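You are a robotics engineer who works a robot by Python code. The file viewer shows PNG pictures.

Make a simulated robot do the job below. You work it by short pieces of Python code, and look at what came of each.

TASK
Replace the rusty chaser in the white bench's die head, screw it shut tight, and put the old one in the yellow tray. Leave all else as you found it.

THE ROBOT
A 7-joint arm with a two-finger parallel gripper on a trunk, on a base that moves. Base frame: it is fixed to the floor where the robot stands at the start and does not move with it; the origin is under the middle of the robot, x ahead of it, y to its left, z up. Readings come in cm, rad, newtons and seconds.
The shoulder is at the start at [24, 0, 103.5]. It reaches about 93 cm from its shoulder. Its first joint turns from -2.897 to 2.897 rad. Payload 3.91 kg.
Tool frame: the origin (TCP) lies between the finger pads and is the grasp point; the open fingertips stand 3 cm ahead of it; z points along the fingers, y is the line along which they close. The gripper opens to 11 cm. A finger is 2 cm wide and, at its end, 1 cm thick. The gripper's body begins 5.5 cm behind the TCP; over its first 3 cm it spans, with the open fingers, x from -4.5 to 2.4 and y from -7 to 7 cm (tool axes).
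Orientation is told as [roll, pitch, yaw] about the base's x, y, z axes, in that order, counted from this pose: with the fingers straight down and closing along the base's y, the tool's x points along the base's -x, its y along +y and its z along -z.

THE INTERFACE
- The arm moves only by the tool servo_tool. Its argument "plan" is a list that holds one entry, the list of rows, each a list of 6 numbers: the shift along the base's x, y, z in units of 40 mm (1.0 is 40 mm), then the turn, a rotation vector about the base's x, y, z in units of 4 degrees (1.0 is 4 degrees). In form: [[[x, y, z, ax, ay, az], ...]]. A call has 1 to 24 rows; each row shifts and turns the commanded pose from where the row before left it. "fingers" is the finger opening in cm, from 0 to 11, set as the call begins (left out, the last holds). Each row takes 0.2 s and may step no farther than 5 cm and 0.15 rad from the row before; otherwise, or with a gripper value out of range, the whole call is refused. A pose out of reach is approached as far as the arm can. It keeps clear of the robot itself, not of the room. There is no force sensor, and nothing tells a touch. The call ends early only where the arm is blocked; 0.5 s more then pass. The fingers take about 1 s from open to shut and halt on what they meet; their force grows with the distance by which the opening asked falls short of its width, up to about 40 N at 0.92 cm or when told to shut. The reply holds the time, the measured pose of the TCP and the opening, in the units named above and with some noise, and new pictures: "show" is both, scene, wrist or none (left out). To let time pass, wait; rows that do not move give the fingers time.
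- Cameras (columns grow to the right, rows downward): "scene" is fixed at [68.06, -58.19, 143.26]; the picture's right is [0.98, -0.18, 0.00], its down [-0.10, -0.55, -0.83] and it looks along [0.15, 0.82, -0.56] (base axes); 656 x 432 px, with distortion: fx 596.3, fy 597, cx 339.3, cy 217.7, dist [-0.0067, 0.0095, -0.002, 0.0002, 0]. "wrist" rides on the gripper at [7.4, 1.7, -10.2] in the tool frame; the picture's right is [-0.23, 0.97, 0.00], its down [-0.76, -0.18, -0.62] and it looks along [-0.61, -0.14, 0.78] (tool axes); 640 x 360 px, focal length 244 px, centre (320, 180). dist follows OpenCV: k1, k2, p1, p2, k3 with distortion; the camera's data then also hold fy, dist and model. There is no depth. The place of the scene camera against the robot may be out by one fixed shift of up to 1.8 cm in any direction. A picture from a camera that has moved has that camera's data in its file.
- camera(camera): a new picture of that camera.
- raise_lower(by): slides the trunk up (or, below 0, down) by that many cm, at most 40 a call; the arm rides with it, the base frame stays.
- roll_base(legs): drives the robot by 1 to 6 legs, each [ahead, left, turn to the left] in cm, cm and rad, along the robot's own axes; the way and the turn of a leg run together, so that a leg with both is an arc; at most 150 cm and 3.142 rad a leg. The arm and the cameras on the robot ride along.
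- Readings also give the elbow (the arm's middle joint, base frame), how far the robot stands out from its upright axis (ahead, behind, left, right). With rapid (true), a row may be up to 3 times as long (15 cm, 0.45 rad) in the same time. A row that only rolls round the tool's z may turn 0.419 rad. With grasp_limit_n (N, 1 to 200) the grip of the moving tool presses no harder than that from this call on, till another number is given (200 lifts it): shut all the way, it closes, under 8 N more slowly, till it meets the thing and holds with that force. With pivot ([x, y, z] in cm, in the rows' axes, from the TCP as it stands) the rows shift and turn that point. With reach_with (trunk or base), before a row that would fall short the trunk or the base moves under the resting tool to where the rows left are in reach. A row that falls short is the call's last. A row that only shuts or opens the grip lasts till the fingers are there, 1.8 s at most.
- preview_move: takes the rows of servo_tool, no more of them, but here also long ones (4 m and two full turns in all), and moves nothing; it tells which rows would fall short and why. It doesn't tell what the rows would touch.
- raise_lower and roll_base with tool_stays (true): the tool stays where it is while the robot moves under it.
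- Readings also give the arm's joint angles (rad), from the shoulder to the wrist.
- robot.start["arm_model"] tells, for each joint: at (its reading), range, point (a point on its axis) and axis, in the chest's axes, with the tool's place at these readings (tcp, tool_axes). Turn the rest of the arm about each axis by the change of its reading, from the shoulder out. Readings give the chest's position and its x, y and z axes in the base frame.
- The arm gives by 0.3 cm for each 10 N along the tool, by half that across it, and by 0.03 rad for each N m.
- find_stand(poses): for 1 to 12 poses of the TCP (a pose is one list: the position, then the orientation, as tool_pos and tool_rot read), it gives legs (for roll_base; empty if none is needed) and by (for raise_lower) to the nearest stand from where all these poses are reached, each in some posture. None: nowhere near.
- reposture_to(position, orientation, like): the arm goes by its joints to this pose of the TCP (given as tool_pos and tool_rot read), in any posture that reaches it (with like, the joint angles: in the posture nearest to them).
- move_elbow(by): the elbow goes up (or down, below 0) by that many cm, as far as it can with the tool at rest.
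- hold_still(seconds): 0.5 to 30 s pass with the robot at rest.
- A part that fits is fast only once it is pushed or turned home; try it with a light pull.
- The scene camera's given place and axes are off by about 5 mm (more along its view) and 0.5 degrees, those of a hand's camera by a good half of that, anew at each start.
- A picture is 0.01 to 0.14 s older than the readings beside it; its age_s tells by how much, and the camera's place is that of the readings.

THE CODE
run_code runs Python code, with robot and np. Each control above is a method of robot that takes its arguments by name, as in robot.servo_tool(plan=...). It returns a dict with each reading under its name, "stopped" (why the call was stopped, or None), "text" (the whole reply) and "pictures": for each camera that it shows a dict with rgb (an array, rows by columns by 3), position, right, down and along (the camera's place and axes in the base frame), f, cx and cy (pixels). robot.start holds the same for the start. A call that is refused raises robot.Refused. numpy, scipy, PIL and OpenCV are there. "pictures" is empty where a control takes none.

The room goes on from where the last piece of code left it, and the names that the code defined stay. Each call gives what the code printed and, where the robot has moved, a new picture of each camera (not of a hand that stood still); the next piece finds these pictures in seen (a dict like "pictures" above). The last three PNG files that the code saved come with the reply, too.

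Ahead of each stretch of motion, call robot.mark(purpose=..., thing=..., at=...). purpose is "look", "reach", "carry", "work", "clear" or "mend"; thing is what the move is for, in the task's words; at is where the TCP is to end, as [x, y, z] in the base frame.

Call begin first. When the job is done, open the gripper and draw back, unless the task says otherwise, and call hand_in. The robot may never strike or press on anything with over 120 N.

Request:
begin()

```text
The code runs in /workdir/runs/start0.
t: 0.0
tool_pos: [54.86, -9.15, 107.8]
tool_rot: [0.001, -0.001, 0.001]
gripper_width: 11.0
joint angles: [-0.867, 1.854, 0.97, 2.149, 0.983, 1.88, 1.681]
elbow: [48.11, 24.13, 115.51]
trunk travel left (down, up): [-55.0, 13.2]
robot x, y, heading: [-0.09, 0.23, 0.002]
stands out: [59.3, 34.0, 34.0, 34.0]
chest position: [14.11, -0.01, 103.55]
chest axes: [[1.0, 0.0, 0.0], [0.0, 1.0, 0.0], [0.0, 0.0, 1.0]]
at 0 s; pictures: scene, wrist
```

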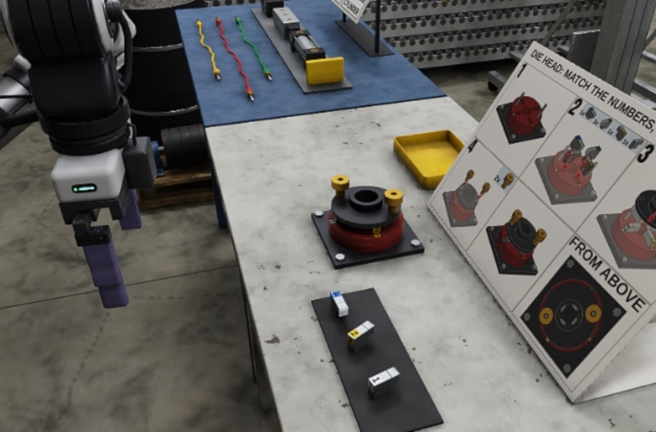

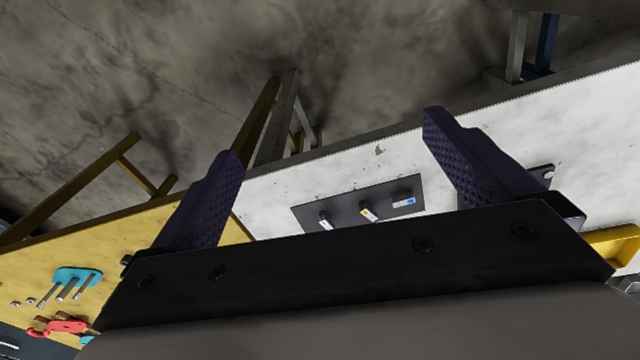

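```python
from PIL import Image
import cv2, json
print(robot.start.keys())
for k,v in robot.start.items():
    if k!='pictures': print(k, v)
S=robot.start['pictures']
for k,v in S.items(): print(k,{a:b for a,b in v.items() if a!='rgb'})
def crop(rgb,box,s,name):
    im=Image.fromarray(rgb).crop(box); im=im.resize((int(im.width*s),int(im.height*s)),Image.LANCZOS); im.save(name)
crop(S['scene']['rgb'],(420,30,656,410),3.2,'a.png')
crop(S['scene']['rgb'],(290,150,450,280),7,'b.png')
crop(S['scene']['rgb'],(290,275,450,432),6,'c.png')
```

```text
dict_keys(['stopped', 'text', 't', 'tool_pos', 'tool_rot', 'gripper_width', 'joint angles', 'elbow', 'trunk travel left (down, up)', 'robot x, y, heading', 'stands out', 'chest position', 'chest axes', 'pictures', 'arm_model'])
stopped None
text t: 0.0
tool_pos: [54.86, -9.15, 107.8]
tool_rot: [0.001, -0.001, 0.001]
gripper_width: 11.0
joint angles: [-0.867, 1.854, 0.97, 2.149, 0.983, 1.88, 1.681]
elbow: [48.11, 24.13, 115.51]
trunk travel left (down, up): [-55.0, 13.2]
robot x, y, heading: [-0.09, 0.23, 0.002]
stands out: [59.3, 34.0, 34.0, 34.0]
chest position: [14.11, -0.01, 103.55]
chest axes: [[1.0, 0.0, 0.0], [0.0, 1.0, 0.0], [0.0, 0.0, 1.0]]
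t 0.0
tool_pos [54.86, -9.15, 107.8]
tool_rot [0.001, -0.001, 0.001]
gripper_width 11.0
joint angles [-0.867, 1.854, 0.97, 2.149, 0.983, 1.88, 1.681]
elbow [48.11, 24.13, 115.51]
trunk travel left (down, up) [-55.0, 13.2]
robot x, y, heading [-0.09, 0.23, 0.002]
stands out [59.3, 34.0, 34.0, 34.0]
chest position [14.11, -0.01, 103.55]
chest axes [[1.0, 0.0, 0.0], [0.0, 1.0, 0.0], [0.0, 0.0, 1.0]]
arm_model {'at': [-0.8683, 1.85371, 0.96988, 2.14763, 0.98175, 1.87885, 1.68075], 'range': [[-2.86234, 2.86234], [-1.15192, 2.16421], [-2.56563, 2.56563], [0.03491, 2.56563], [-2.86234, 2.86234], [-2.00713, 2.00713], [-3.00197, 3.00197]], 'point': [[10.0, 0.0, 10.0], [10.0, 0.0, 0.0], [16.7, 7.91, 3.02], [34.2, 24.08, 11.97], [38.24, 14.07, 17.32], [40.78, -9.12, 24.74], [40.79, -9.12, 17.74]], 'axis': [[0.0, 0.0, -1.0], [0.7632, -0.6462, 0.0], [0.6205, 0.7328, 0.2792], [0.5803, -0.1896, -0.792], [0.1037, -0.9474, 0.3028], [0.994, 0.1091, 0.0008], [0.0007, 0.0006, -1.0]], 'slides': [False, False, False, False, False, False, False], 'tcp': [40.8, -9.11, 4.24], 'tool_axes': [[-1.0, 0.0006, -0.0007], [0.0006, 1.0, 0.0006], [0.0007, 0.0006, -1.0]]}
scene {'position': array([ 68.06, -58.19, 143.26]), 'right': array([ 0.9842, -0.1769,  0.    ]), 'down': array([-0.0991, -0.5515, -0.8283]), 'along': array([ 0.1465,  0.8152, -0.5603]), 'f': 596.3, 'cx': 339.3, 'cy': 217.7, 'fy': 597.0, 'dist': array([-0.0067,  0.0095, -0.002 ,  0.0002,  0.    ]), 'model': 'radial', 'age_s': 0.037}
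wrist {'position': array([ 47.29,  -7.4 , 117.9 ]), 'right': array([2.296e-01, 9.733e-01, 2.000e-04]), 'down': array([ 0.7609, -0.1797,  0.6234]), 'along': array([ 0.6068, -0.1431, -0.7818]), 'f': 243.7, 'cx': 320.0, 'cy': 180.0, 'age_s': 0.032}
at 0 s; pictures: a.png, b.png, c.png
```

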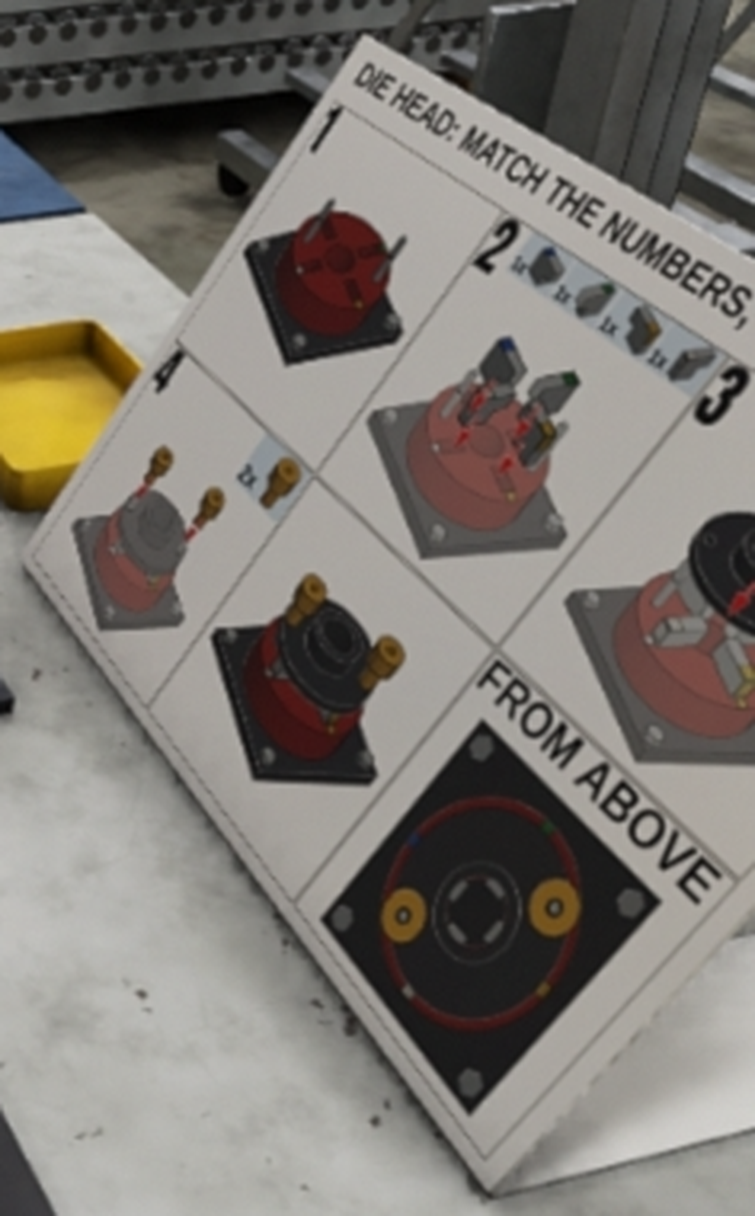

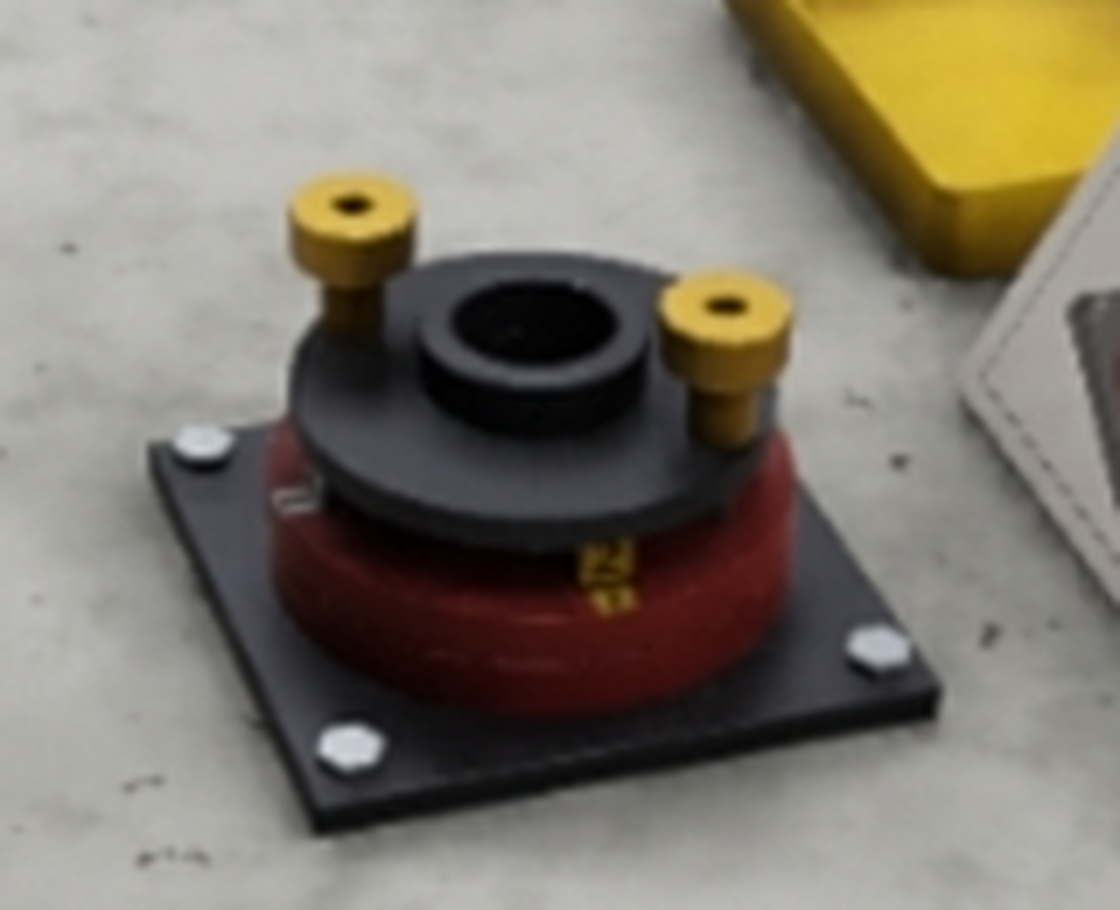

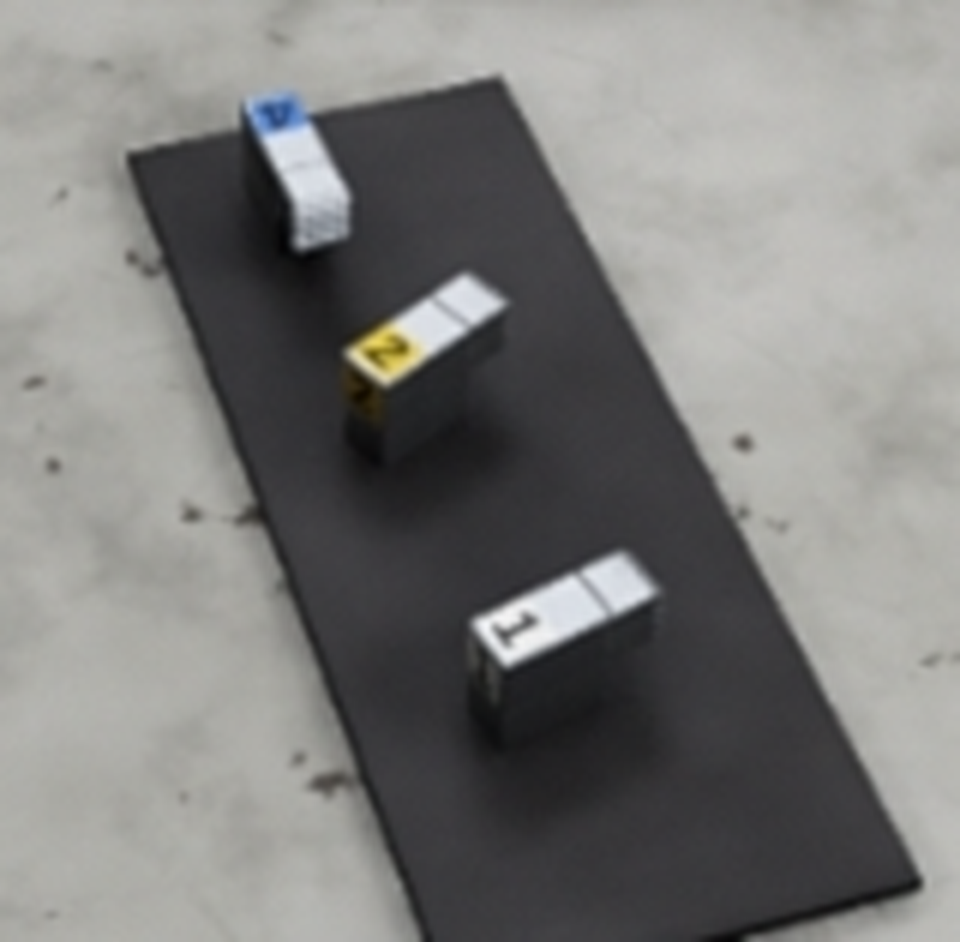

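```python
from scipy.spatial.transform import Rotation as Rot
from scipy.optimize import least_squares
np.set_printoptions(precision=3,suppress=True,linewidth=150)
def avg(cam,n=6):
    L=[robot.camera(camera=cam)['pictures'][cam] for i in range(n)]
    p=dict(L[-1]); p['rgb']=np.clip(np.mean([l['rgb'].astype(float) for l in L],0)+.5,0,255).astype(np.uint8)
    for k in ('position','right','down','along'): p[k]=np.mean([l[k] for l in L],0)
    return p
def Kd(c):
    K=np.array([[c['f'],0,c['cx']],[0,c.get('fy',c['f']),c['cy']],[0,0,1.]]); return K,np.array(c.get('dist',np.zeros(5)),float)
def Rc(c): return np.array([c['right'],c['down'],c['along']],float)
def ray(c,uv):
    K,d=Kd(c); n=cv2.undistortPoints(np.array([[uv]],float),K,d)[0,0]
    v=Rc(c).T@np.array([n[0],n[1],1.]); return v/np.linalg.norm(v)
def proj(c,P):
    K,d=Kd(c); P=np.atleast_2d(np.array(P,float)); Q=(P-c['position'])@Rc(c).T
    return cv2.projectPoints(Q.reshape(-1,1,3),np.zeros(3),np.zeros(3),K,d)[0].reshape(-1,2)
def onz(c,uv,z):
    v=ray(c,uv); return c['position']+v*(z-c['position'][2])/v[2]
def tri(obs):
    A=np.zeros((3,3));b=np.zeros(3)
    for c,uv in obs:
        v=ray(c,uv);M=np.eye(3)-np.outer(v,v);A+=M;b+=M@c['position']
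    P=np.linalg.solve(A,b); return P,[np.round(proj(c,P)[0]-uv,1) for c,uv in obs]
def zoom(rgb,box,s,name,step=10,gamma=1.0,pts=None):
    from PIL import ImageDraw
    a=(255*(rgb/255.)**gamma).astype(np.uint8)
    im=Image.fromarray(a).crop(box); im=im.resize((int(im.width*s),int(im.height*s)),Image.BICUBIC)
    d=ImageDraw.Draw(im)
    if step:
        for x in range((box[0]//step+1)*step,box[2],step):
            X=(x-box[0]+.5)*s; d.line([(X,0),(X,8)],fill=(0,255,255)); d.text((X+2,8),str(x),fill=(0,255,255))
        for y in range((box[1]//step+1)*step,box[3],step):
            Y=(y-box[1]+.5)*s; d.line([(0,Y),(8,Y)],fill=(0,255,255)); d.text((10,Y-5),str(y),fill=(0,255,255))
    if pts is not None:
        for u,v in pts:
            X=(u-box[0]+.5)*s;Y=(v-box[1]+.5)*s; d.ellipse([X-1.2,Y-1.2,X+1.2,Y+1.2],fill=(0,255,0))
    im.save(name)
s0=avg('scene',10); w0=avg('wrist',10)
zoom(w0['rgb'],(280,150,440,250),7,'a.png')
zoom(s0['rgb'],(300,165,435,275),8,'b.png',gamma=0.6)
zoom(w0['rgb'],(500,140,640,300),6,'c.png')
```

```text
at 0 s; pictures: a.png, b.png, c.png
```

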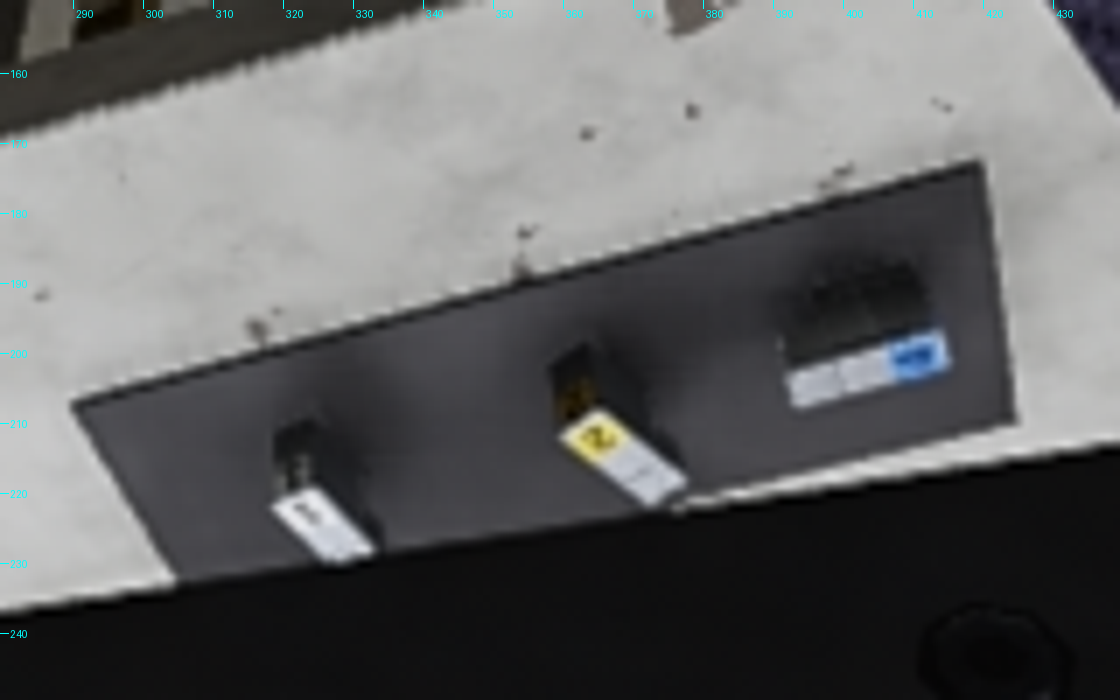

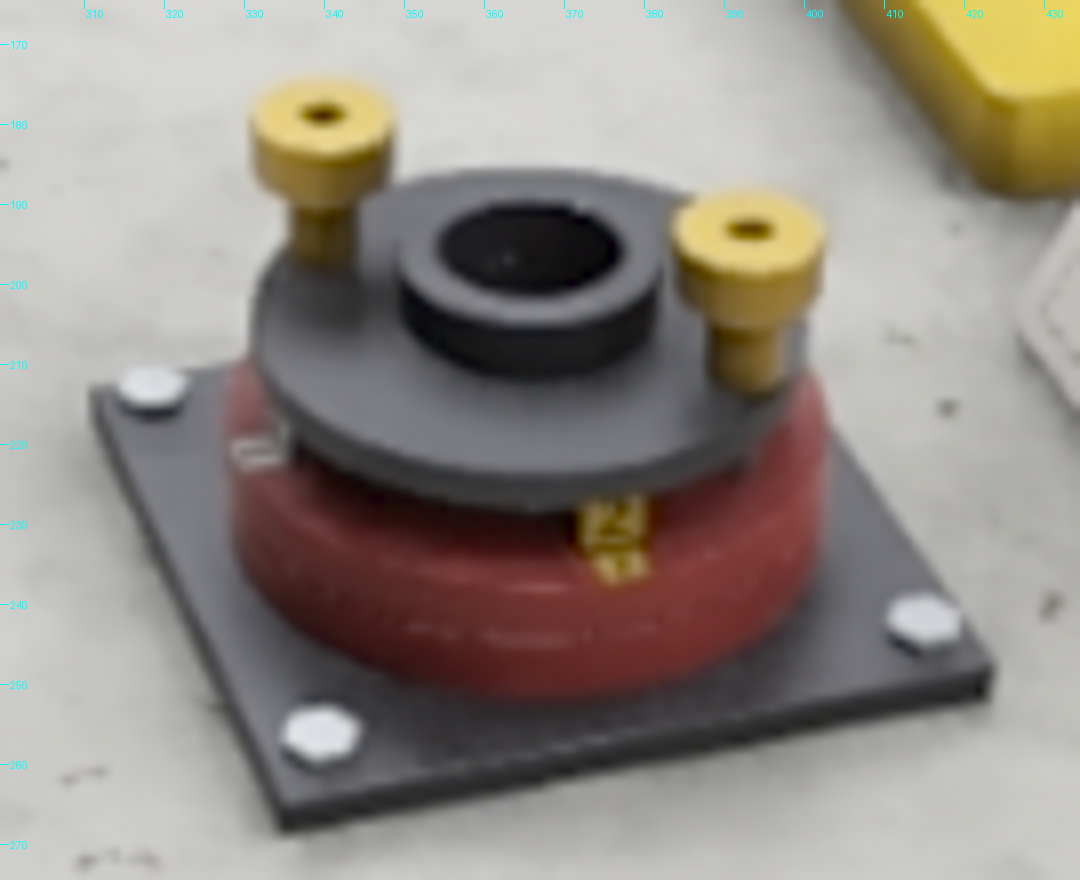

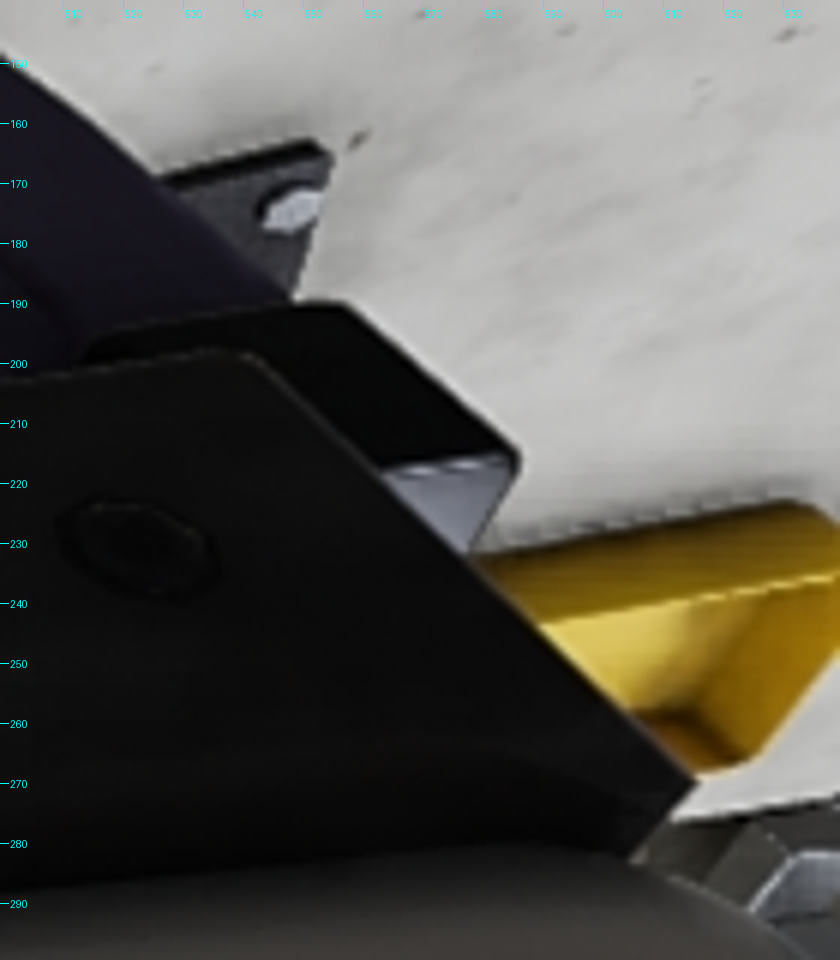

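```python
pairs={'matA':((311.0,300.4),(419.8,172.7)),'matB':((373.0,287.5),(424.5,209.8)),'bolt':((318.6,212.7),(548.5,174.3)),
'l4':((335.5,293.4),(410.3,200.5)),'l2':((353.8,333),(365.2,212)),'l1':((375.3,379.3),(323.5,223)),'plate':((310.8,213.2),(555,166))}
for k,(a,b) in pairs.items(): print(k,*tri([(s0,a),(w0,b)]))
zoom(s0['rgb'],(300,275,450,432),6,'a.png',gamma=0.7)
zoom(s0['rgb'],(180,90,656,432),2.4,'b.png',step=20)
```

```text
matA [74.722  3.413 86.638] [array([-2.9,  5.5]), array([3.8, 3.9])]
matB [83.882  4.494 86.581] [array([-2.3,  5.9]), array([3.7, 3.7])]
bolt [78.978 23.262 87.603] [array([-1.3,  5.6]), array([6.3, 3.9])]
l4 [77.837  1.102 89.428] [array([-2.7,  5.8]), array([3.8, 3.9])]
l2 [78.814 -6.417 89.376] [array([-3. ,  5.7]), array([3.1, 3.6])]
l1 [ 79.805 -13.955  89.379] [array([-3.3,  5.5]), array([2.6, 3.2])]
plate [77.776 24.062 87.174] [array([-1.3,  5.3]), array([6.1, 3.7])]
at 0 s; pictures: a.png, b.png
```

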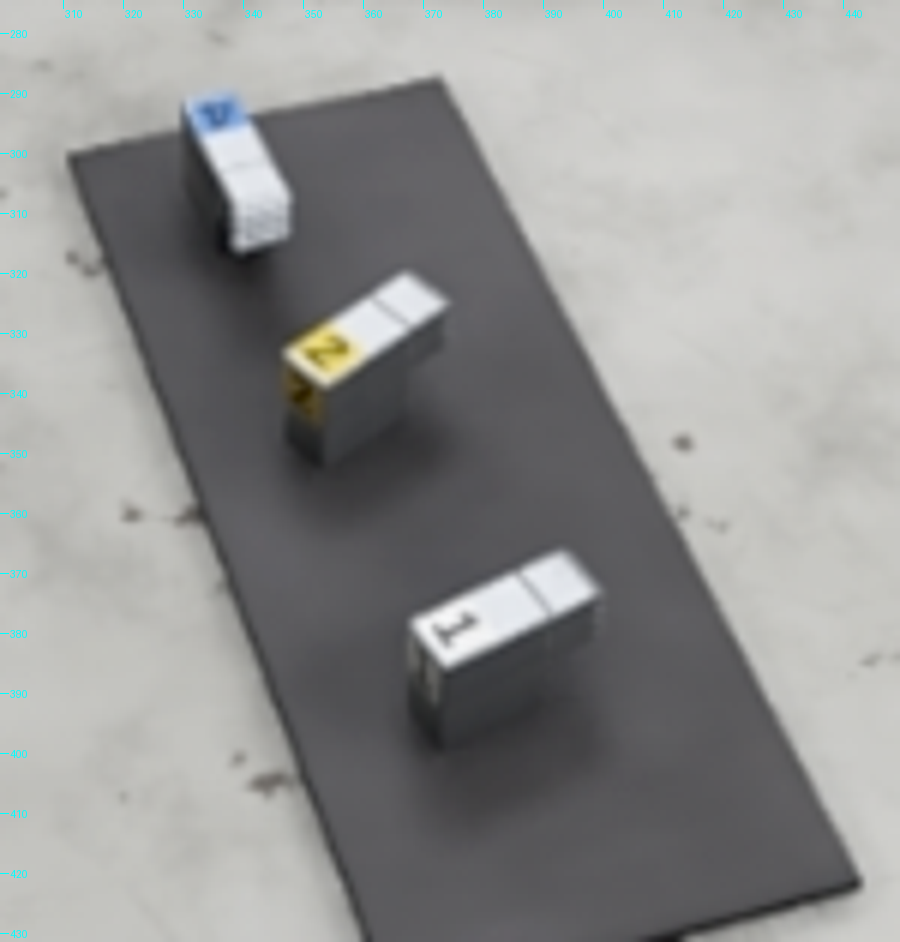

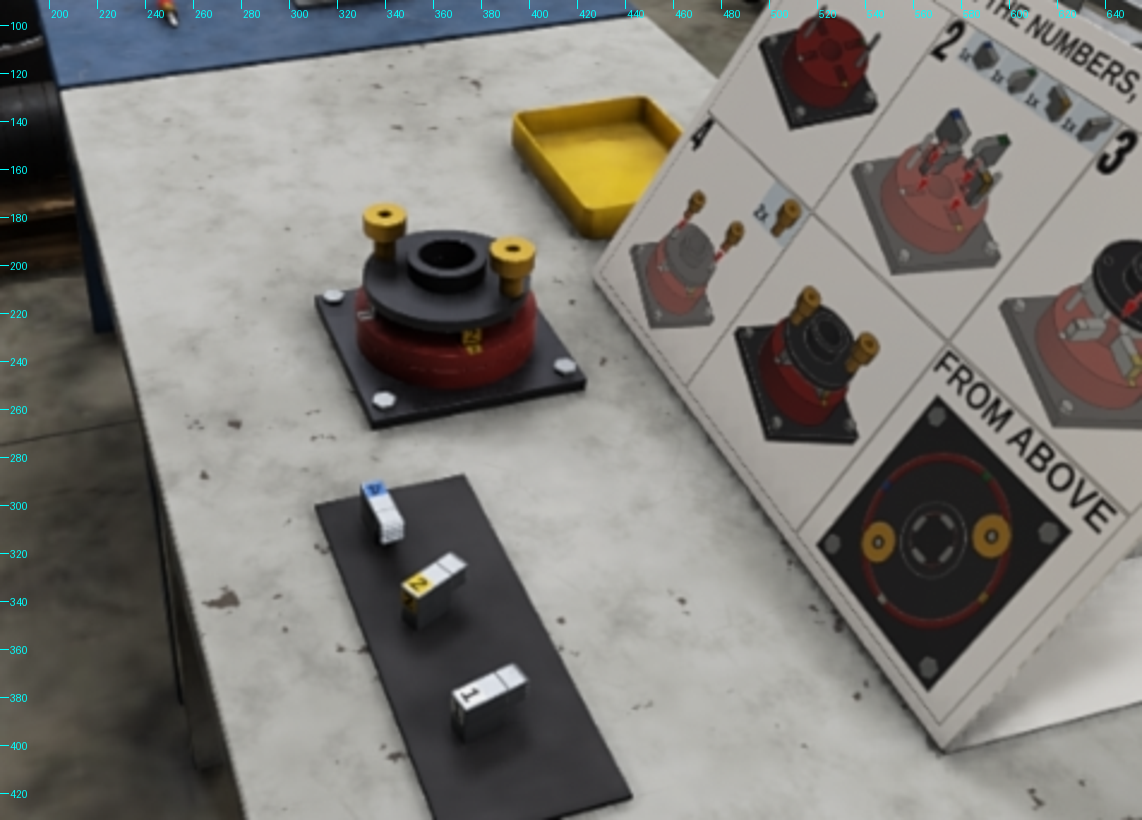

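```python
R0=np.diag([-1.,1,-1])
def Rtool(rpy): return Rot.from_euler('xyz',rpy).as_matrix()@R0
st=robot.start
T0=(np.array(st['tool_pos']),Rtool(st['tool_rot']))
tips=np.array([[sx*1,sy*(5.5+t),3] for sx in(-1,1) for sy in(-1,1) for t in (0,1)])
Pw=T0[0]+tips@T0[1].T
zoom(s0['rgb'],(50,170,170,320),7,'a.png',gamma=0.7,pts=proj(s0,Pw))
zoom(w0['rgb'],(140,135,270,265),8,'b.png',gamma=0.5,pts=proj(w0,Pw))
zoom(w0['rgb'],(405,90,555,220),7,'c.png',gamma=0.5,pts=proj(w0,Pw))
print(np.c_[tips,proj(s0,Pw),proj(w0,Pw)])
print(T0[1].T@(w0['position']-T0[0]), Rc(w0)@T0[1])
```

```text
[[ -1.     -5.5     3.    127.071 315.167 244.831 174.977]
 [ -1.     -6.5     3.    125.858 322.658 231.226 177.655]
 [ -1.      5.5     3.    138.41  245.23  411.902 142.081]
 [ -1.      6.5     3.    139.287 239.822 428.876 138.739]
 [  1.     -5.5     3.    104.659 317.818 231.511 150.286]
 [  1.     -6.5     3.    103.103 325.389 216.962 153.407]
 [  1.      5.5     3.    119.179 247.2   411.828 111.611]
 [  1.      6.5     3.    120.301 241.744 430.319 107.645]]
[  7.558   1.768 -10.106] [[-0.231  0.973  0.001]
 [-0.761 -0.18  -0.623]
 [-0.606 -0.144  0.782]]
at 0 s; pictures: a.png, b.png, c.png
```

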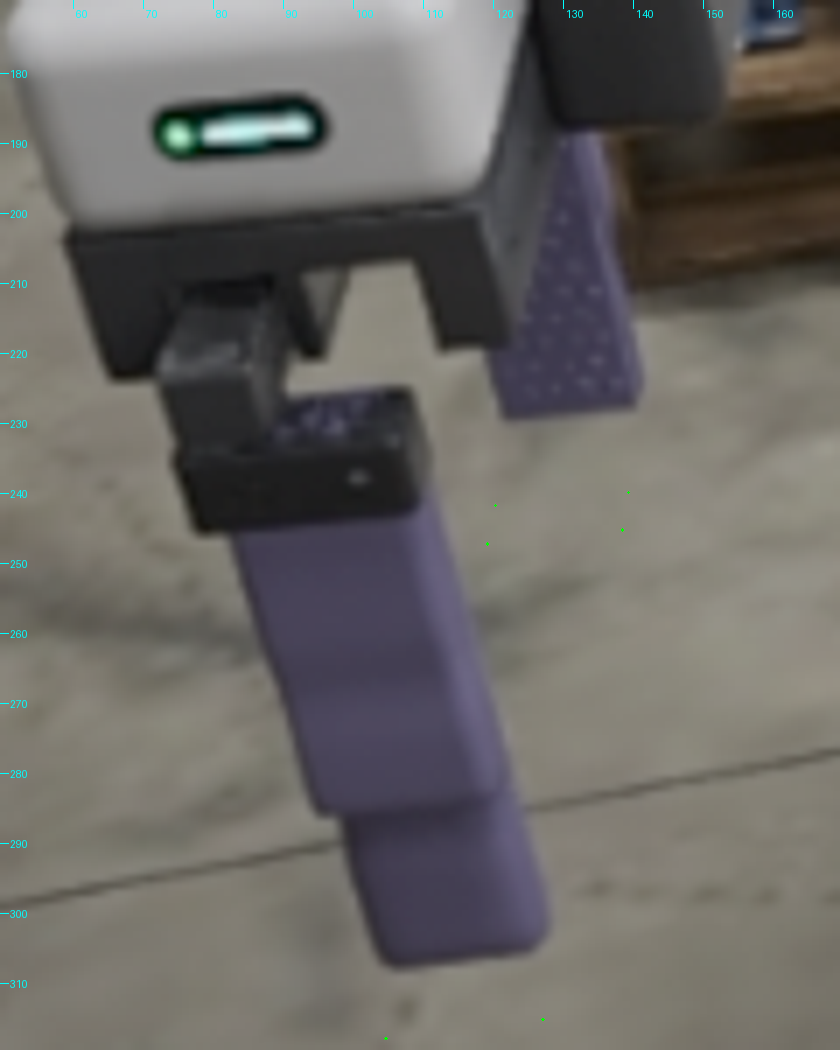

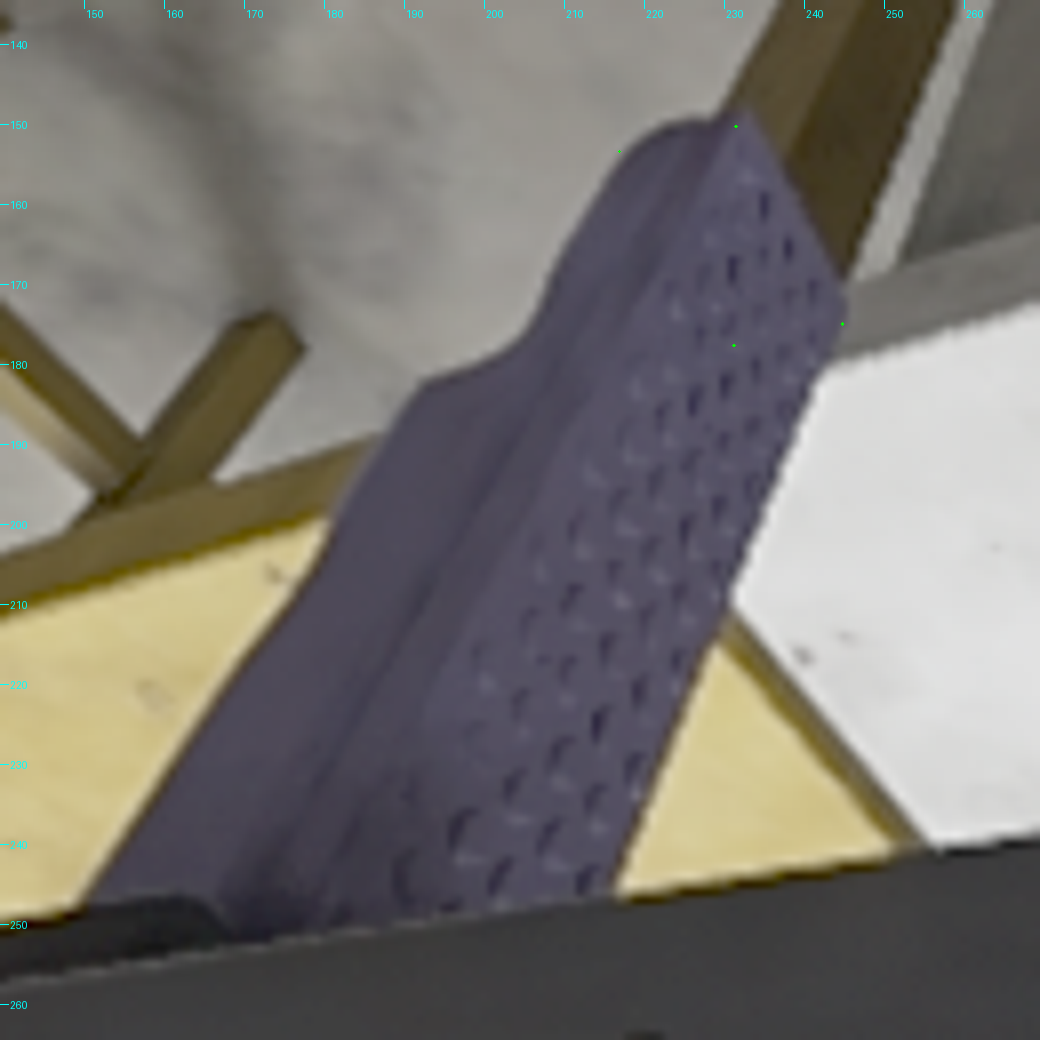

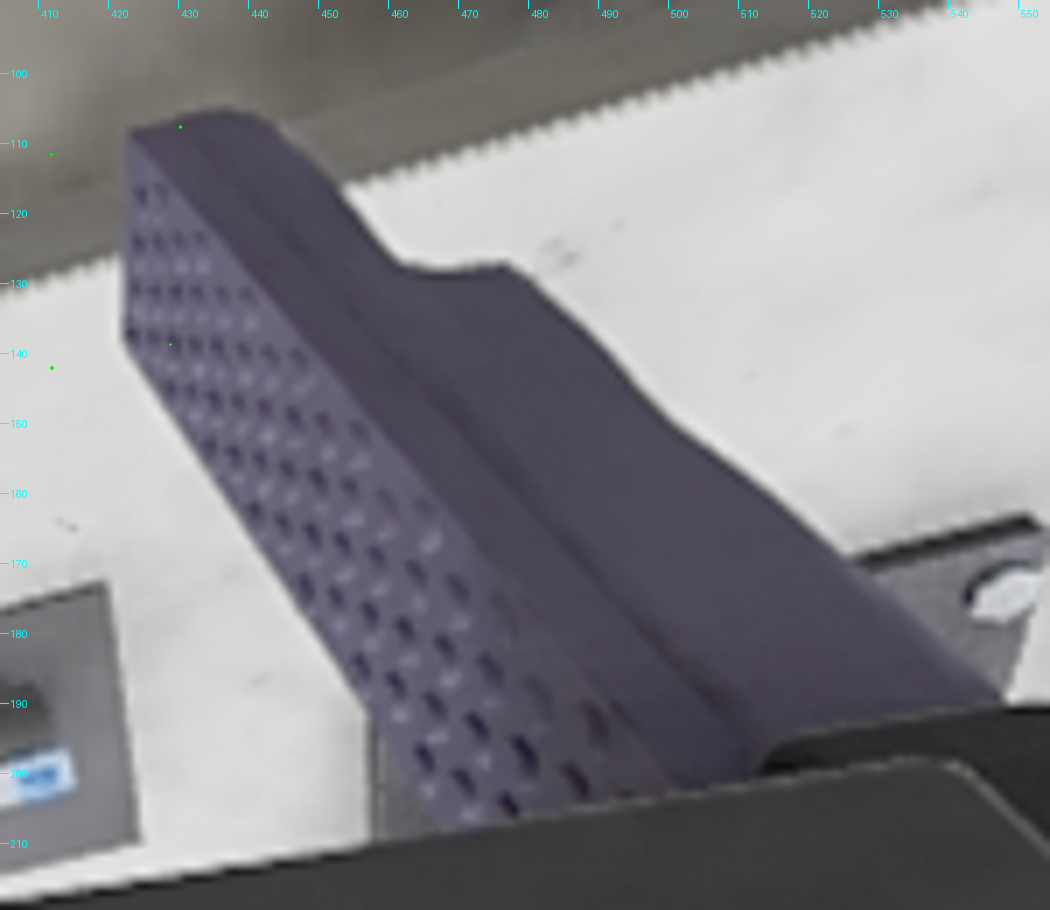

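```python
L=[robot.camera(camera='wrist') for i in range(8)]
print(L[0].keys()); print(L[0]['text'])
for l in L: print(l.get('tool_pos'),l.get('tool_rot'),l.get('gripper_width'),l['pictures']['wrist']['position'],l['pictures']['wrist']['along'],l['pictures']['wrist']['right'])
import os; print(os.listdir('.'))
```

```text
dict_keys(['stopped', 'text', 'taken', 'pictures'])
taken
None None None [ 47.29  -7.4  117.9 ] [ 0.607 -0.143 -0.782] [0.23  0.973 0.   ]
None None None [ 47.29  -7.4  117.9 ] [ 0.607 -0.143 -0.782] [0.23  0.973 0.   ]
None None None [ 47.29  -7.4  117.9 ] [ 0.607 -0.143 -0.782] [0.23  0.973 0.   ]
None None None [ 47.29  -7.4  117.9 ] [ 0.607 -0.143 -0.782] [0.23  0.973 0.   ]
None None None [ 47.29  -7.4  117.9 ] [ 0.607 -0.143 -0.782] [0.23  0.973 0.   ]
None None None [ 47.29  -7.4  117.9 ] [ 0.607 -0.143 -0.782] [0.23  0.973 0.   ]
None None None [ 47.29  -7.4  117.9 ] [ 0.607 -0.143 -0.782] [0.23  0.973 0.   ]
None None None [ 47.29  -7.4  117.9 ] [ 0.607 -0.143 -0.782] [0.23  0.973 0.   ]
['now.json', '.link', '.new', 'a.png', '.mark', 'c.png', '.shown', 'printed.txt', 'pics', 'b.png']
at 0 s; pictures: none, as the robot has not moved
```

```python
def adj(c,dp,dr):
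    c=dict(c); c['position']=c['position']+dp; M=Rc(c)@Rot.from_rotvec(dr).as_matrix().T
    c['right'],c['down'],c['along']=M; return c
def res(x):
    s=adj(s0,x[:3],x[3:6]); w=adj(w0,x[6:9],x[9:12]); r=[]
    for k,(a,b) in pairs.items():
        P,_=tri([(s,a),(w,b)]); r+=list((proj(s,P)[0]-a)/.6)+list((proj(w,P)[0]-b)/.6)
    h=x[12];wd=x[13];z=x[14]
    for p,uv in (((wd,h,z),(121.5,229.5)),((-wd,h,z),(141,228))): r+=list((proj(s,T0[0]+T0[1]@p)[0]-uv)/1.)
    for p,uv in (((wd,-h,z),(232.6,147.6)),((-wd,-h,z),(246,171.3)),((wd,h,z),(423,108.3)),((-wd,h,z),(422.2,139))): r+=list((proj(w,T0[0]+T0[1]@p)[0]-uv)/.7)
    r+=list(x[:3]/1.1)+list(x[3:6]/.006)+list(x[6:9]/.2)+list(x[9:12]/.0035)+[(h-5.5)/.2,(wd-1)/.05,(z-3)/.15]
    return r
x=least_squares(res,np.r_[np.zeros(12),5.5,1,3]).x; print(x); print(np.round(res(x),1))
sc=adj(s0,x[:3],x[3:6]); wc=adj(w0,x[6:9],x[9:12])
for k,(a,b) in pairs.items(): print(k,*tri([(sc,a),(wc,b)]))
zb=tri([(sc,pairs['bolt'][0]),(wc,pairs['bolt'][1])])[0][2]
B=[onz(sc,uv,zb) for uv in [(318.6,212.7),(339.8,256.2),(415,242)]]; print(B); C=(B[0]+B[2])/2; print('centre',C)
for z in np.arange(92,98,.5):
    a=onz(sc,(340,178.7),z);b=onz(sc,(393.3,193.2),z); print(z,a,b,(a+b)/2,np.linalg.norm(a-b),onz(sc,(365.7,195.6),z))
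zt=tri([(sc,pairs['matA'][0]),(wc,pairs['matA'][1])])[0][2]-.2
for n,uv in dict(card1=(426,205),card2=(573,402),edge1=(206,127),edge2=(281,430),far=(447,96),tray=(425,189)).items(): print(n,onz(sc,uv,zt))
for uv in [(394,138),(448,130),(423,177)]: print('trayrim',onz(sc,uv,zt+2.5))
```

```text
[-0.25  -0.306 -1.286 -0.007  0.001  0.003  0.062 -0.345  0.066 -0.003 -0.001  0.003  5.757  0.987  3.013]
[-0.2  0.3  0.2  0.2 -0.1  0.3  0.2  0.2 -0.1  0.2  0.3  0.2 -0.1  0.1  0.   0.1  0.1 -0.1 -0.1 -0.1  0.3 -0.5 -0.3 -0.3  0.  -0.2 -0.2 -0.1  0.2
  0.1 -0.3 -0.2  0.5  0.4 -0.2  1.6 -0.2 -0.7 -0.4 -0.9 -0.2 -0.3 -1.2 -1.2  0.2  0.5  0.3 -1.7  0.3 -0.9 -0.3  0.9  1.3 -0.3  0.1]
matA [74.618  2.747 85.823] [array([-0.1,  0.2]), array([0.1, 0.1])]
matB [83.631  3.754 85.944] [array([-0.1,  0.2]), array([0.1, 0.1])]
bolt [78.604 22.393 86.939] [array([-0. ,  0.1]), array([0.2, 0.1])]
l4 [77.677  0.389 88.735] [array([-0. ,  0.1]), array([0., 0.])]
l2 [78.683 -7.159 88.749] [array([ 0. , -0.1]), array([-0.1, -0. ])]
l1 [ 79.683 -14.729  88.845] [array([ 0.2, -0.3]), array([-0.2, -0.2])]
plate [77.413 23.199 86.494] [array([ 0. , -0.1]), array([-0.1, -0.1])]
[array([78.615, 22.433, 86.939]), array([80.04 , 10.422, 86.939]), array([92.052, 11.878, 86.939])]
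centre [85.334 17.156 86.939]
92.0 [82.513 24.21  92.   ] [89.997 18.37  92.   ] [86.255 21.29  92.   ] 9.49297736285689 [85.572 18.438 92.   ]
92.5 [82.366 23.383 92.5  ] [89.775 17.601 92.5  ] [86.071 20.492 92.5  ] 9.39799786917408 [85.395 17.669 92.5  ]
93.0 [82.219 22.555 93.   ] [89.553 16.832 93.   ] [85.886 19.694 93.   ] 9.30301837549126 [85.217 16.899 93.   ]
93.5 [82.072 21.728 93.5  ] [89.331 16.063 93.5  ] [85.702 18.895 93.5  ] 9.208038881808442 [85.039 16.129 93.5  ]
94.0 [81.925 20.9   94.   ] [89.109 15.294 94.   ] [85.517 18.097 94.   ] 9.113059388125604 [84.861 15.359 94.   ]
94.5 [81.778 20.073 94.5  ] [88.887 14.525 94.5  ] [85.333 17.299 94.5  ] 9.018079894442804 [84.684 14.59  94.5  ]
95.0 [81.631 19.245 95.   ] [88.665 13.756 95.   ] [85.148 16.501 95.   ] 8.923100400759964 [84.506 13.82  95.   ]
95.5 [81.483 18.418 95.5  ] [88.443 12.987 95.5  ] [84.963 15.702 95.5  ] 8.828120907077166 [84.328 13.05  95.5  ]
96.0 [81.336 17.59  96.   ] [88.221 12.218 96.   ] [84.779 14.904 96.   ] 8.733141413394327 [84.151 12.28  96.   ]
96.5 [81.189 16.763 96.5  ] [87.999 11.449 96.5  ] [84.594 14.106 96.5  ] 8.638161919711496 [83.973 11.511 96.5  ]
97.0 [81.042 15.935 97.   ] [87.777 10.68  97.   ] [84.41  13.307 97.   ] 8.543182426028688 [83.795 10.741 97.   ]
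97.5 [80.895 15.108 97.5  ] [87.555  9.911 97.5  ] [84.225 12.509 97.5  ] 8.44820293234586 [83.617  9.971 97.5  ]
card1 [97.432 23.491 85.623]
card2 [102.062 -19.355  85.623]
edge1 [59.883 60.984 85.623]
edge2 [ 68.567 -17.232  85.623]
far [116.043  67.956  85.623]
tray [98.778 28.56  85.623]
trayrim [96.915 44.216 88.123]
trayrim [108.576  45.751  88.123]
trayrim [98.224 28.643 88.123]
at 0 s; pictures: none, as the robot has not moved
```

```python
def Ry(yaw): return Rtool([0,0,yaw])
def show(r): print({k:r[k] for k in ('t','tool_pos','tool_rot','gripper_width','joint angles','stopped') if k in r})
for y0 in (-0.8,-1.2,-1.6,-2.0,-2.4):
    d=(np.array([81.8,20,96.3])-T0[0])/4
    r=robot.preview_move(plan=[[list(d)+[0,0,np.degrees(y0)/4]]]); print(y0,r['text'])
d=(np.array([81.8,20,96.3])-T0[0])/4
r=robot.preview_move(plan=[[list(d)+[0,0,np.degrees(-1.2)/4]]+[[0,0,0,0,0,np.degrees(.4)/4]]*18]); print(r)
```

```text
-0.8 would fall short: row 1 (row 1: joint 6, 7 at its end (1 is at the shoulder); short by 12.8 cm and 0.244 rad; another posture of the arm reaches the last pose; with reach_with the robot looks for a place from which the rows are in reach)
-1.2 would fall short: row 1 (row 1: joint 6, 7 at its end (1 is at the shoulder); short by 17.4 cm and 0.506 rad; another posture of the arm reaches the last pose; with reach_with the robot looks for a place from which the rows are in reach)
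-1.6 would fall short: row 1 (row 1: joint 6, 7 at its end (1 is at the shoulder); short by 20.9 cm and 0.82 rad; another posture of the arm reaches the last pose; with reach_with the robot looks for a place from which the rows are in reach)
-2.0 would fall short: row 1 (row 1: joint 6, 7 at its end (1 is at the shoulder); short by 23.6 cm and 1.134 rad; another posture of the arm reaches the last pose; with reach_with the robot looks for a place from which the rows are in reach)
-2.4 would fall short: row 1 (row 1: joint 6, 7 at its end (1 is at the shoulder); short by 25.6 cm and 1.466 rad; another posture of the arm reaches the last pose; with reach_with the robot looks for a place from which the rows are in reach)
{'stopped': None, 'text': 'would fall short: row 1, 2, 3, 4 (row 1: joint 6, 7 at its end (1 is at the shoulder); short by 17.4 cm and 0.506 rad; another posture of the arm reaches the last pose; with reach_with the robot looks for a place from which the rows are in reach)', 'would fall short': 'row 1, 2, 3, 4 (row 1: joint 6, 7 at its end (1 is at the shoulder); short by 17.4 cm and 0.506 rad; another posture of the arm reaches the last pose; with reach_with the robot looks for a place from which the rows are in reach)', 'pictures': {}}
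at 0 s; pictures: scene, wrist
```

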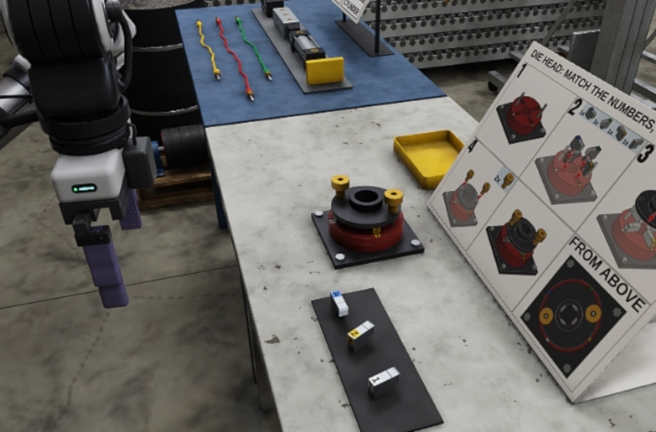

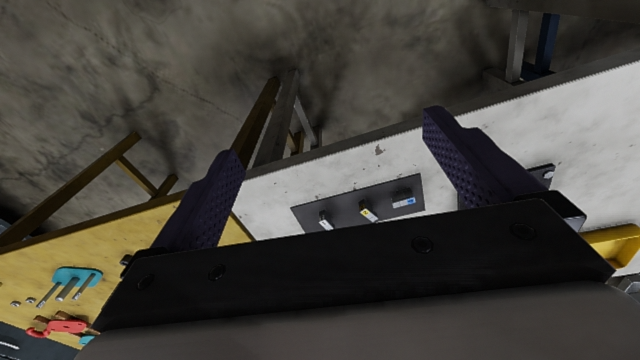

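```python
AM=robot.start['arm_model']; q_at=np.array(AM['at']); PT=np.array(AM['point']); AX=np.array(AM['axis']); AX/=np.linalg.norm(AX,axis=1)[:,None]; RG=np.array(AM['range'])
def fk(q,chest=np.array([14.11,-.01,103.55])):
    R=np.eye(3);t=np.zeros(3);pts=[]
    for i in range(7):
        pts.append(R@PT[i]+t+chest)
        Ri=Rot.from_rotvec(AX[i]*(q[i]-q_at[i])).as_matrix()
        t=t+R@(PT[i]-Ri@PT[i]); R=R@Ri
    return R@np.array(AM['tcp'])+t+chest, R@np.array(AM['tool_axes']).T, np.array(pts)
def ik(p,R,q0,chest=np.array([14.11,-.01,103.55]),w=.02,lim=False):
    def f(q):
        a,b,_=fk(q,chest); return np.r_[(a-p),30*Rot.from_matrix(b@R.T).as_rotvec(),w*(q-q0)]
    o=least_squares(f,np.clip(q0,RG[:,0]+1e-3,RG[:,1]-1e-3),bounds=(RG[:,0],RG[:,1])) if lim else least_squares(f,q0)
    return o.x,np.linalg.norm(o.fun[:6])
q=np.array(st['joint angles']); 
for s in np.linspace(0,1,9):
    q,e=ik(T0[0]+s*(np.array([81.8,20,96.3])-T0[0]),Ry(0),q); print(q,round(e,3),fk(q)[2][3])
for y0 in (0,0.4,0.8,1.2,2,3,4,5,5.5,6):
    d=(np.array([81.8,20,96.3])-T0[0])/4
    n=10
    r=robot.preview_move(plan=[[list(d/n)+[0,0,np.degrees(y0)/4/n]]*n]); print(y0,r['text'])
print(robot.find_stand(poses=[[81.8,20,96.3,0,0,0],[88.9,14.4,96.3,0,0,0],[80,-14,91,0,0,0],[102,36,93,0,0,0]]))
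```

```text
[-0.868  1.853  0.969  2.148  0.98   1.879  1.678] 0.0 [ 48.327  24.056 115.514]
[-0.932  1.788  1.008  2.109  1.07   1.914  1.813] 0.0 [ 47.222  26.113 113.153]
[-0.983  1.736  1.052  2.049  1.162  1.938  1.955] 0.0 [ 46.182  27.614 111.197]
[-1.02   1.697  1.097  1.969  1.252  1.948  2.101] 0.0 [ 45.365  28.616 109.68 ]
[-1.042  1.67   1.141  1.87   1.336  1.946  2.247] 0.0 [ 44.887  29.176 108.579]
[-1.047  1.653  1.185  1.752  1.412  1.933  2.392] 0.0 [ 44.831  29.334 107.83 ]
[-1.035  1.644  1.226  1.612  1.479  1.911  2.536] 0.0 [ 45.252  29.097 107.36 ]
[-1.004  1.64   1.266  1.449  1.537  1.882  2.681] 0.0 [ 46.193  28.423 107.106]
[-0.951  1.641  1.303  1.252  1.587  1.847  2.833] 0.0 [ 47.715  27.184 107.026]
0 every row is in reach
0.4 every row is in reach
0.8 every row is in reach
1.2 every row is in reach
2 every row is in reach
3 every row is in reach
4 every row is in reach
5 every row is in reach
5.5 every row is in reach
6 every row is in reach
{'stopped': None, 'text': 'legs: [[30.0, 7.5, 0.0]]\nby: 0.0', 'legs': [[30.0, 7.5, 0.0]], 'by': 0.0, 'pictures': {}}
at 0 s; pictures: scene, wrist
```

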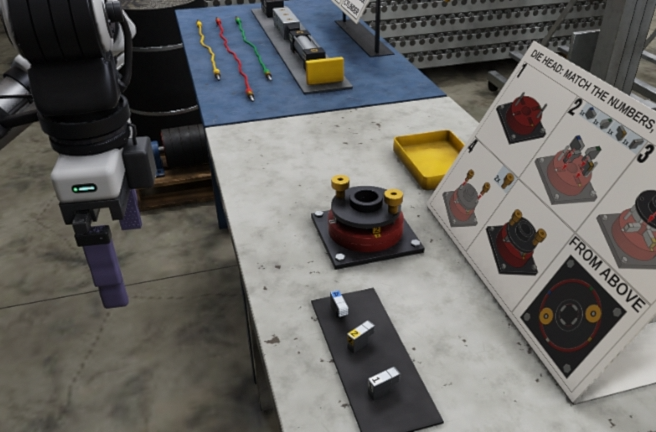

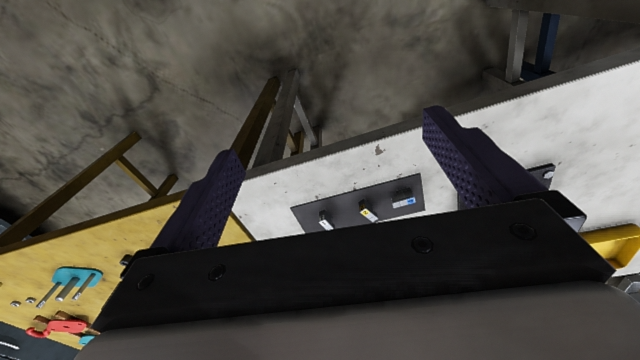

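```python
print([onz(wc,uv,85.6) for uv in [(183,193),(0,247),(245,180),(640,57),(235,215),(255,241)]])
def prev(wps,shift):
    p=T0[0].copy();y=0;rows=[]
    for (P,yaw,n) in wps:
        P=np.array(P)-shift
        rows+=[list((P-p)/4/n)+[0,0,np.degrees(yaw-y)/4/n]]*n; p=P;y=yaw
    return robot.preview_move(plan=[rows])['text'][:150]
for sh in ([16,8,0],[16,14,0],[18,8,0],[18,16,0],[20,10,0]):
    sh=np.array(sh,float); print(sh)
    print(' A',prev([((81.8,20,96.3),0,6),((81.8,20,96.3),5.2,14)],sh))
    print(' B',prev([((88.9,14.4,96.3),0,6),((88.9,14.4,96.3),5.2,14)],sh))
    print(' tray',prev([((85,17,100),0.1,6),((102.5,36,98),.1,6),((102.5,36,90),.1,2),((81,-14,98),.5,8),((81,-14,90),.5,2)],sh))
    q=np.array(st['joint angles']);ch=np.array([14.11,0,103.55])+sh;p=T0[0]+sh
    for P in ((81.8,20,96.3),(72,32,92),(88.9,14.4,96.3),(102.5,36,90),(81,-14,90)):
        for s in np.linspace(0,1,6)[1:]: q,e=ik(p+s*(np.array(P)-p),Ry(0),q,ch)
        p=np.array(P);print('   ',P,q,round(e,2),fk(q,ch)[2][3])
```

```text
[array([ 69.977, -38.133,  85.6  ]), array([ 75.139, -86.332,  85.6  ]), array([ 69.698, -26.138,  85.6  ]), array([62.707, 28.296, 85.6  ]), array([ 77.296, -31.588,  85.6  ]), array([ 85.663, -30.951,  85.6  ])]
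[16.  8.  0.]
 A every row is in reach
 B every row is in reach
 tray would fall short: row 12, 13, 14 (row 12: joint 7 at its end (1 is at the shoulder); short by 1.8 cm and 0.0 rad; another posture of the arm reaches t
    (81.8, 20, 96.3) [-1.232  1.546  1.197  1.982  1.439  1.922  2.373] 0.0 [ 55.192  40.881 103.958]
    (72, 32, 92) [-1.65   1.413  1.224  2.135  1.52   1.947  2.675] 0.0 [40.575 43.898 99.09 ]
    (88.9, 14.4, 96.3) [-0.993  1.585  1.241  1.774  1.487  1.89   2.345] 0.0 [ 62.558  36.322 105.206]
    (102.5, 36, 90) [-0.831  1.594  1.372  0.83   1.689  1.733  3.149] 0.0 [ 66.926  32.234 105.085]
    (81, -14, 90) [-0.456  1.543  1.37   1.925  1.527  1.769  1.671] 0.0 [ 73.967  20.743 103.27 ]
[16. 14.  0.]
 A every row is in reach
 B every row is in reach
 tray every row is in reach
    (81.8, 20, 96.3) [-1.129  1.583  1.217  2.024  1.399  1.882  2.217] 0.0 [ 58.489  45.117 105.199]
    (72, 32, 92) [-1.579  1.438  1.234  2.241  1.465  1.917  2.484] 0.0 [43.156 49.867 99.942]
    (88.9, 14.4, 96.3) [-0.889  1.617  1.267  1.79   1.456  1.856  2.218] 0.0 [ 65.355  39.769 106.27 ]
    (102.5, 36, 90) [-0.835  1.592  1.391  1.004  1.65   1.734  2.977] 0.0 [ 66.828  38.351 104.936]
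    (81, -14, 90) [-0.298  1.578  1.399  1.809  1.523  1.735  1.626] 0.0 [ 75.543  21.244 104.425]
[18.  8.  0.]
 A every row is in reach
 B every row is in reach
 tray would fall short: row 12 (row 12: joint 7 at its end (1 is at the shoulder); short by 0.4 cm and 0.0 rad; another posture of the arm reaches the last 
    (81.8, 20, 96.3) [-1.27   1.529  1.179  2.046  1.423  1.937  2.346] 0.0 [ 55.914  41.439 103.414]
    (72, 32, 92) [-1.697  1.388  1.207  2.186  1.512  1.972  2.674] 0.0 [40.896 43.766 98.252]
    (88.9, 14.4, 96.3) [-1.03   1.57   1.225  1.847  1.473  1.903  2.308] 0.0 [ 63.495  37.156 104.733]
    (102.5, 36, 90) [-0.912  1.575  1.356  0.975  1.689  1.75   3.089] 0.0 [ 66.864  34.366 104.469]
    (81, -14, 90) [-0.464  1.537  1.364  1.987  1.517  1.773  1.617] 0.0 [ 75.855  21.031 103.073]
[18. 16.  0.]
 A every row is in reach
 B every row is in reach
 tray every row is in reach
    (81.8, 20, 96.3) [-1.124  1.586  1.208  2.097  1.369  1.875  2.134] 0.0 [ 60.643  47.017 105.341]
    (72, 32, 92) [-1.593  1.428  1.221  2.325  1.433  1.923  2.41 ] 0.0 [44.643 51.875 99.637]
    (88.9, 14.4, 96.3) [-0.884  1.619  1.262  1.862  1.431  1.851  2.136] 0.0 [ 67.484  41.631 106.374]
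    (102.5, 36, 90) [-0.896  1.58   1.387  1.166  1.635  1.744  2.876] 0.0 [ 67.313  41.934 104.53 ]
    (81, -14, 90) [-0.251  1.587  1.406  1.826  1.513  1.726  1.561] 0.0 [ 77.836  21.572 104.716]
[20. 10.  0.]
 A every row is in reach
 B every row is in reach
 tray every row is in reach
    (81.8, 20, 96.3) [-1.272  1.526  1.166  2.126  1.389  1.937  2.264] 0.0 [ 57.807  43.483 103.319]
    (72, 32, 92) [-1.723  1.368  1.192  2.275  1.482  1.989  2.609] 0.0 [41.98  45.619 97.592]
    (88.9, 14.4, 96.3) [-1.03   1.568  1.217  1.926  1.446  1.902  2.225] 0.0 [ 65.487  39.164 104.658]
    (102.5, 36, 90) [-0.981  1.557  1.349  1.148  1.675  1.767  2.986] 0.0 [ 66.996  38.016 103.841]
    (81, -14, 90) [-0.415  1.545  1.368  2.01   1.507  1.765  1.543] 0.0 [ 78.453  21.369 103.331]
at 0 s; pictures: scene, wrist
```

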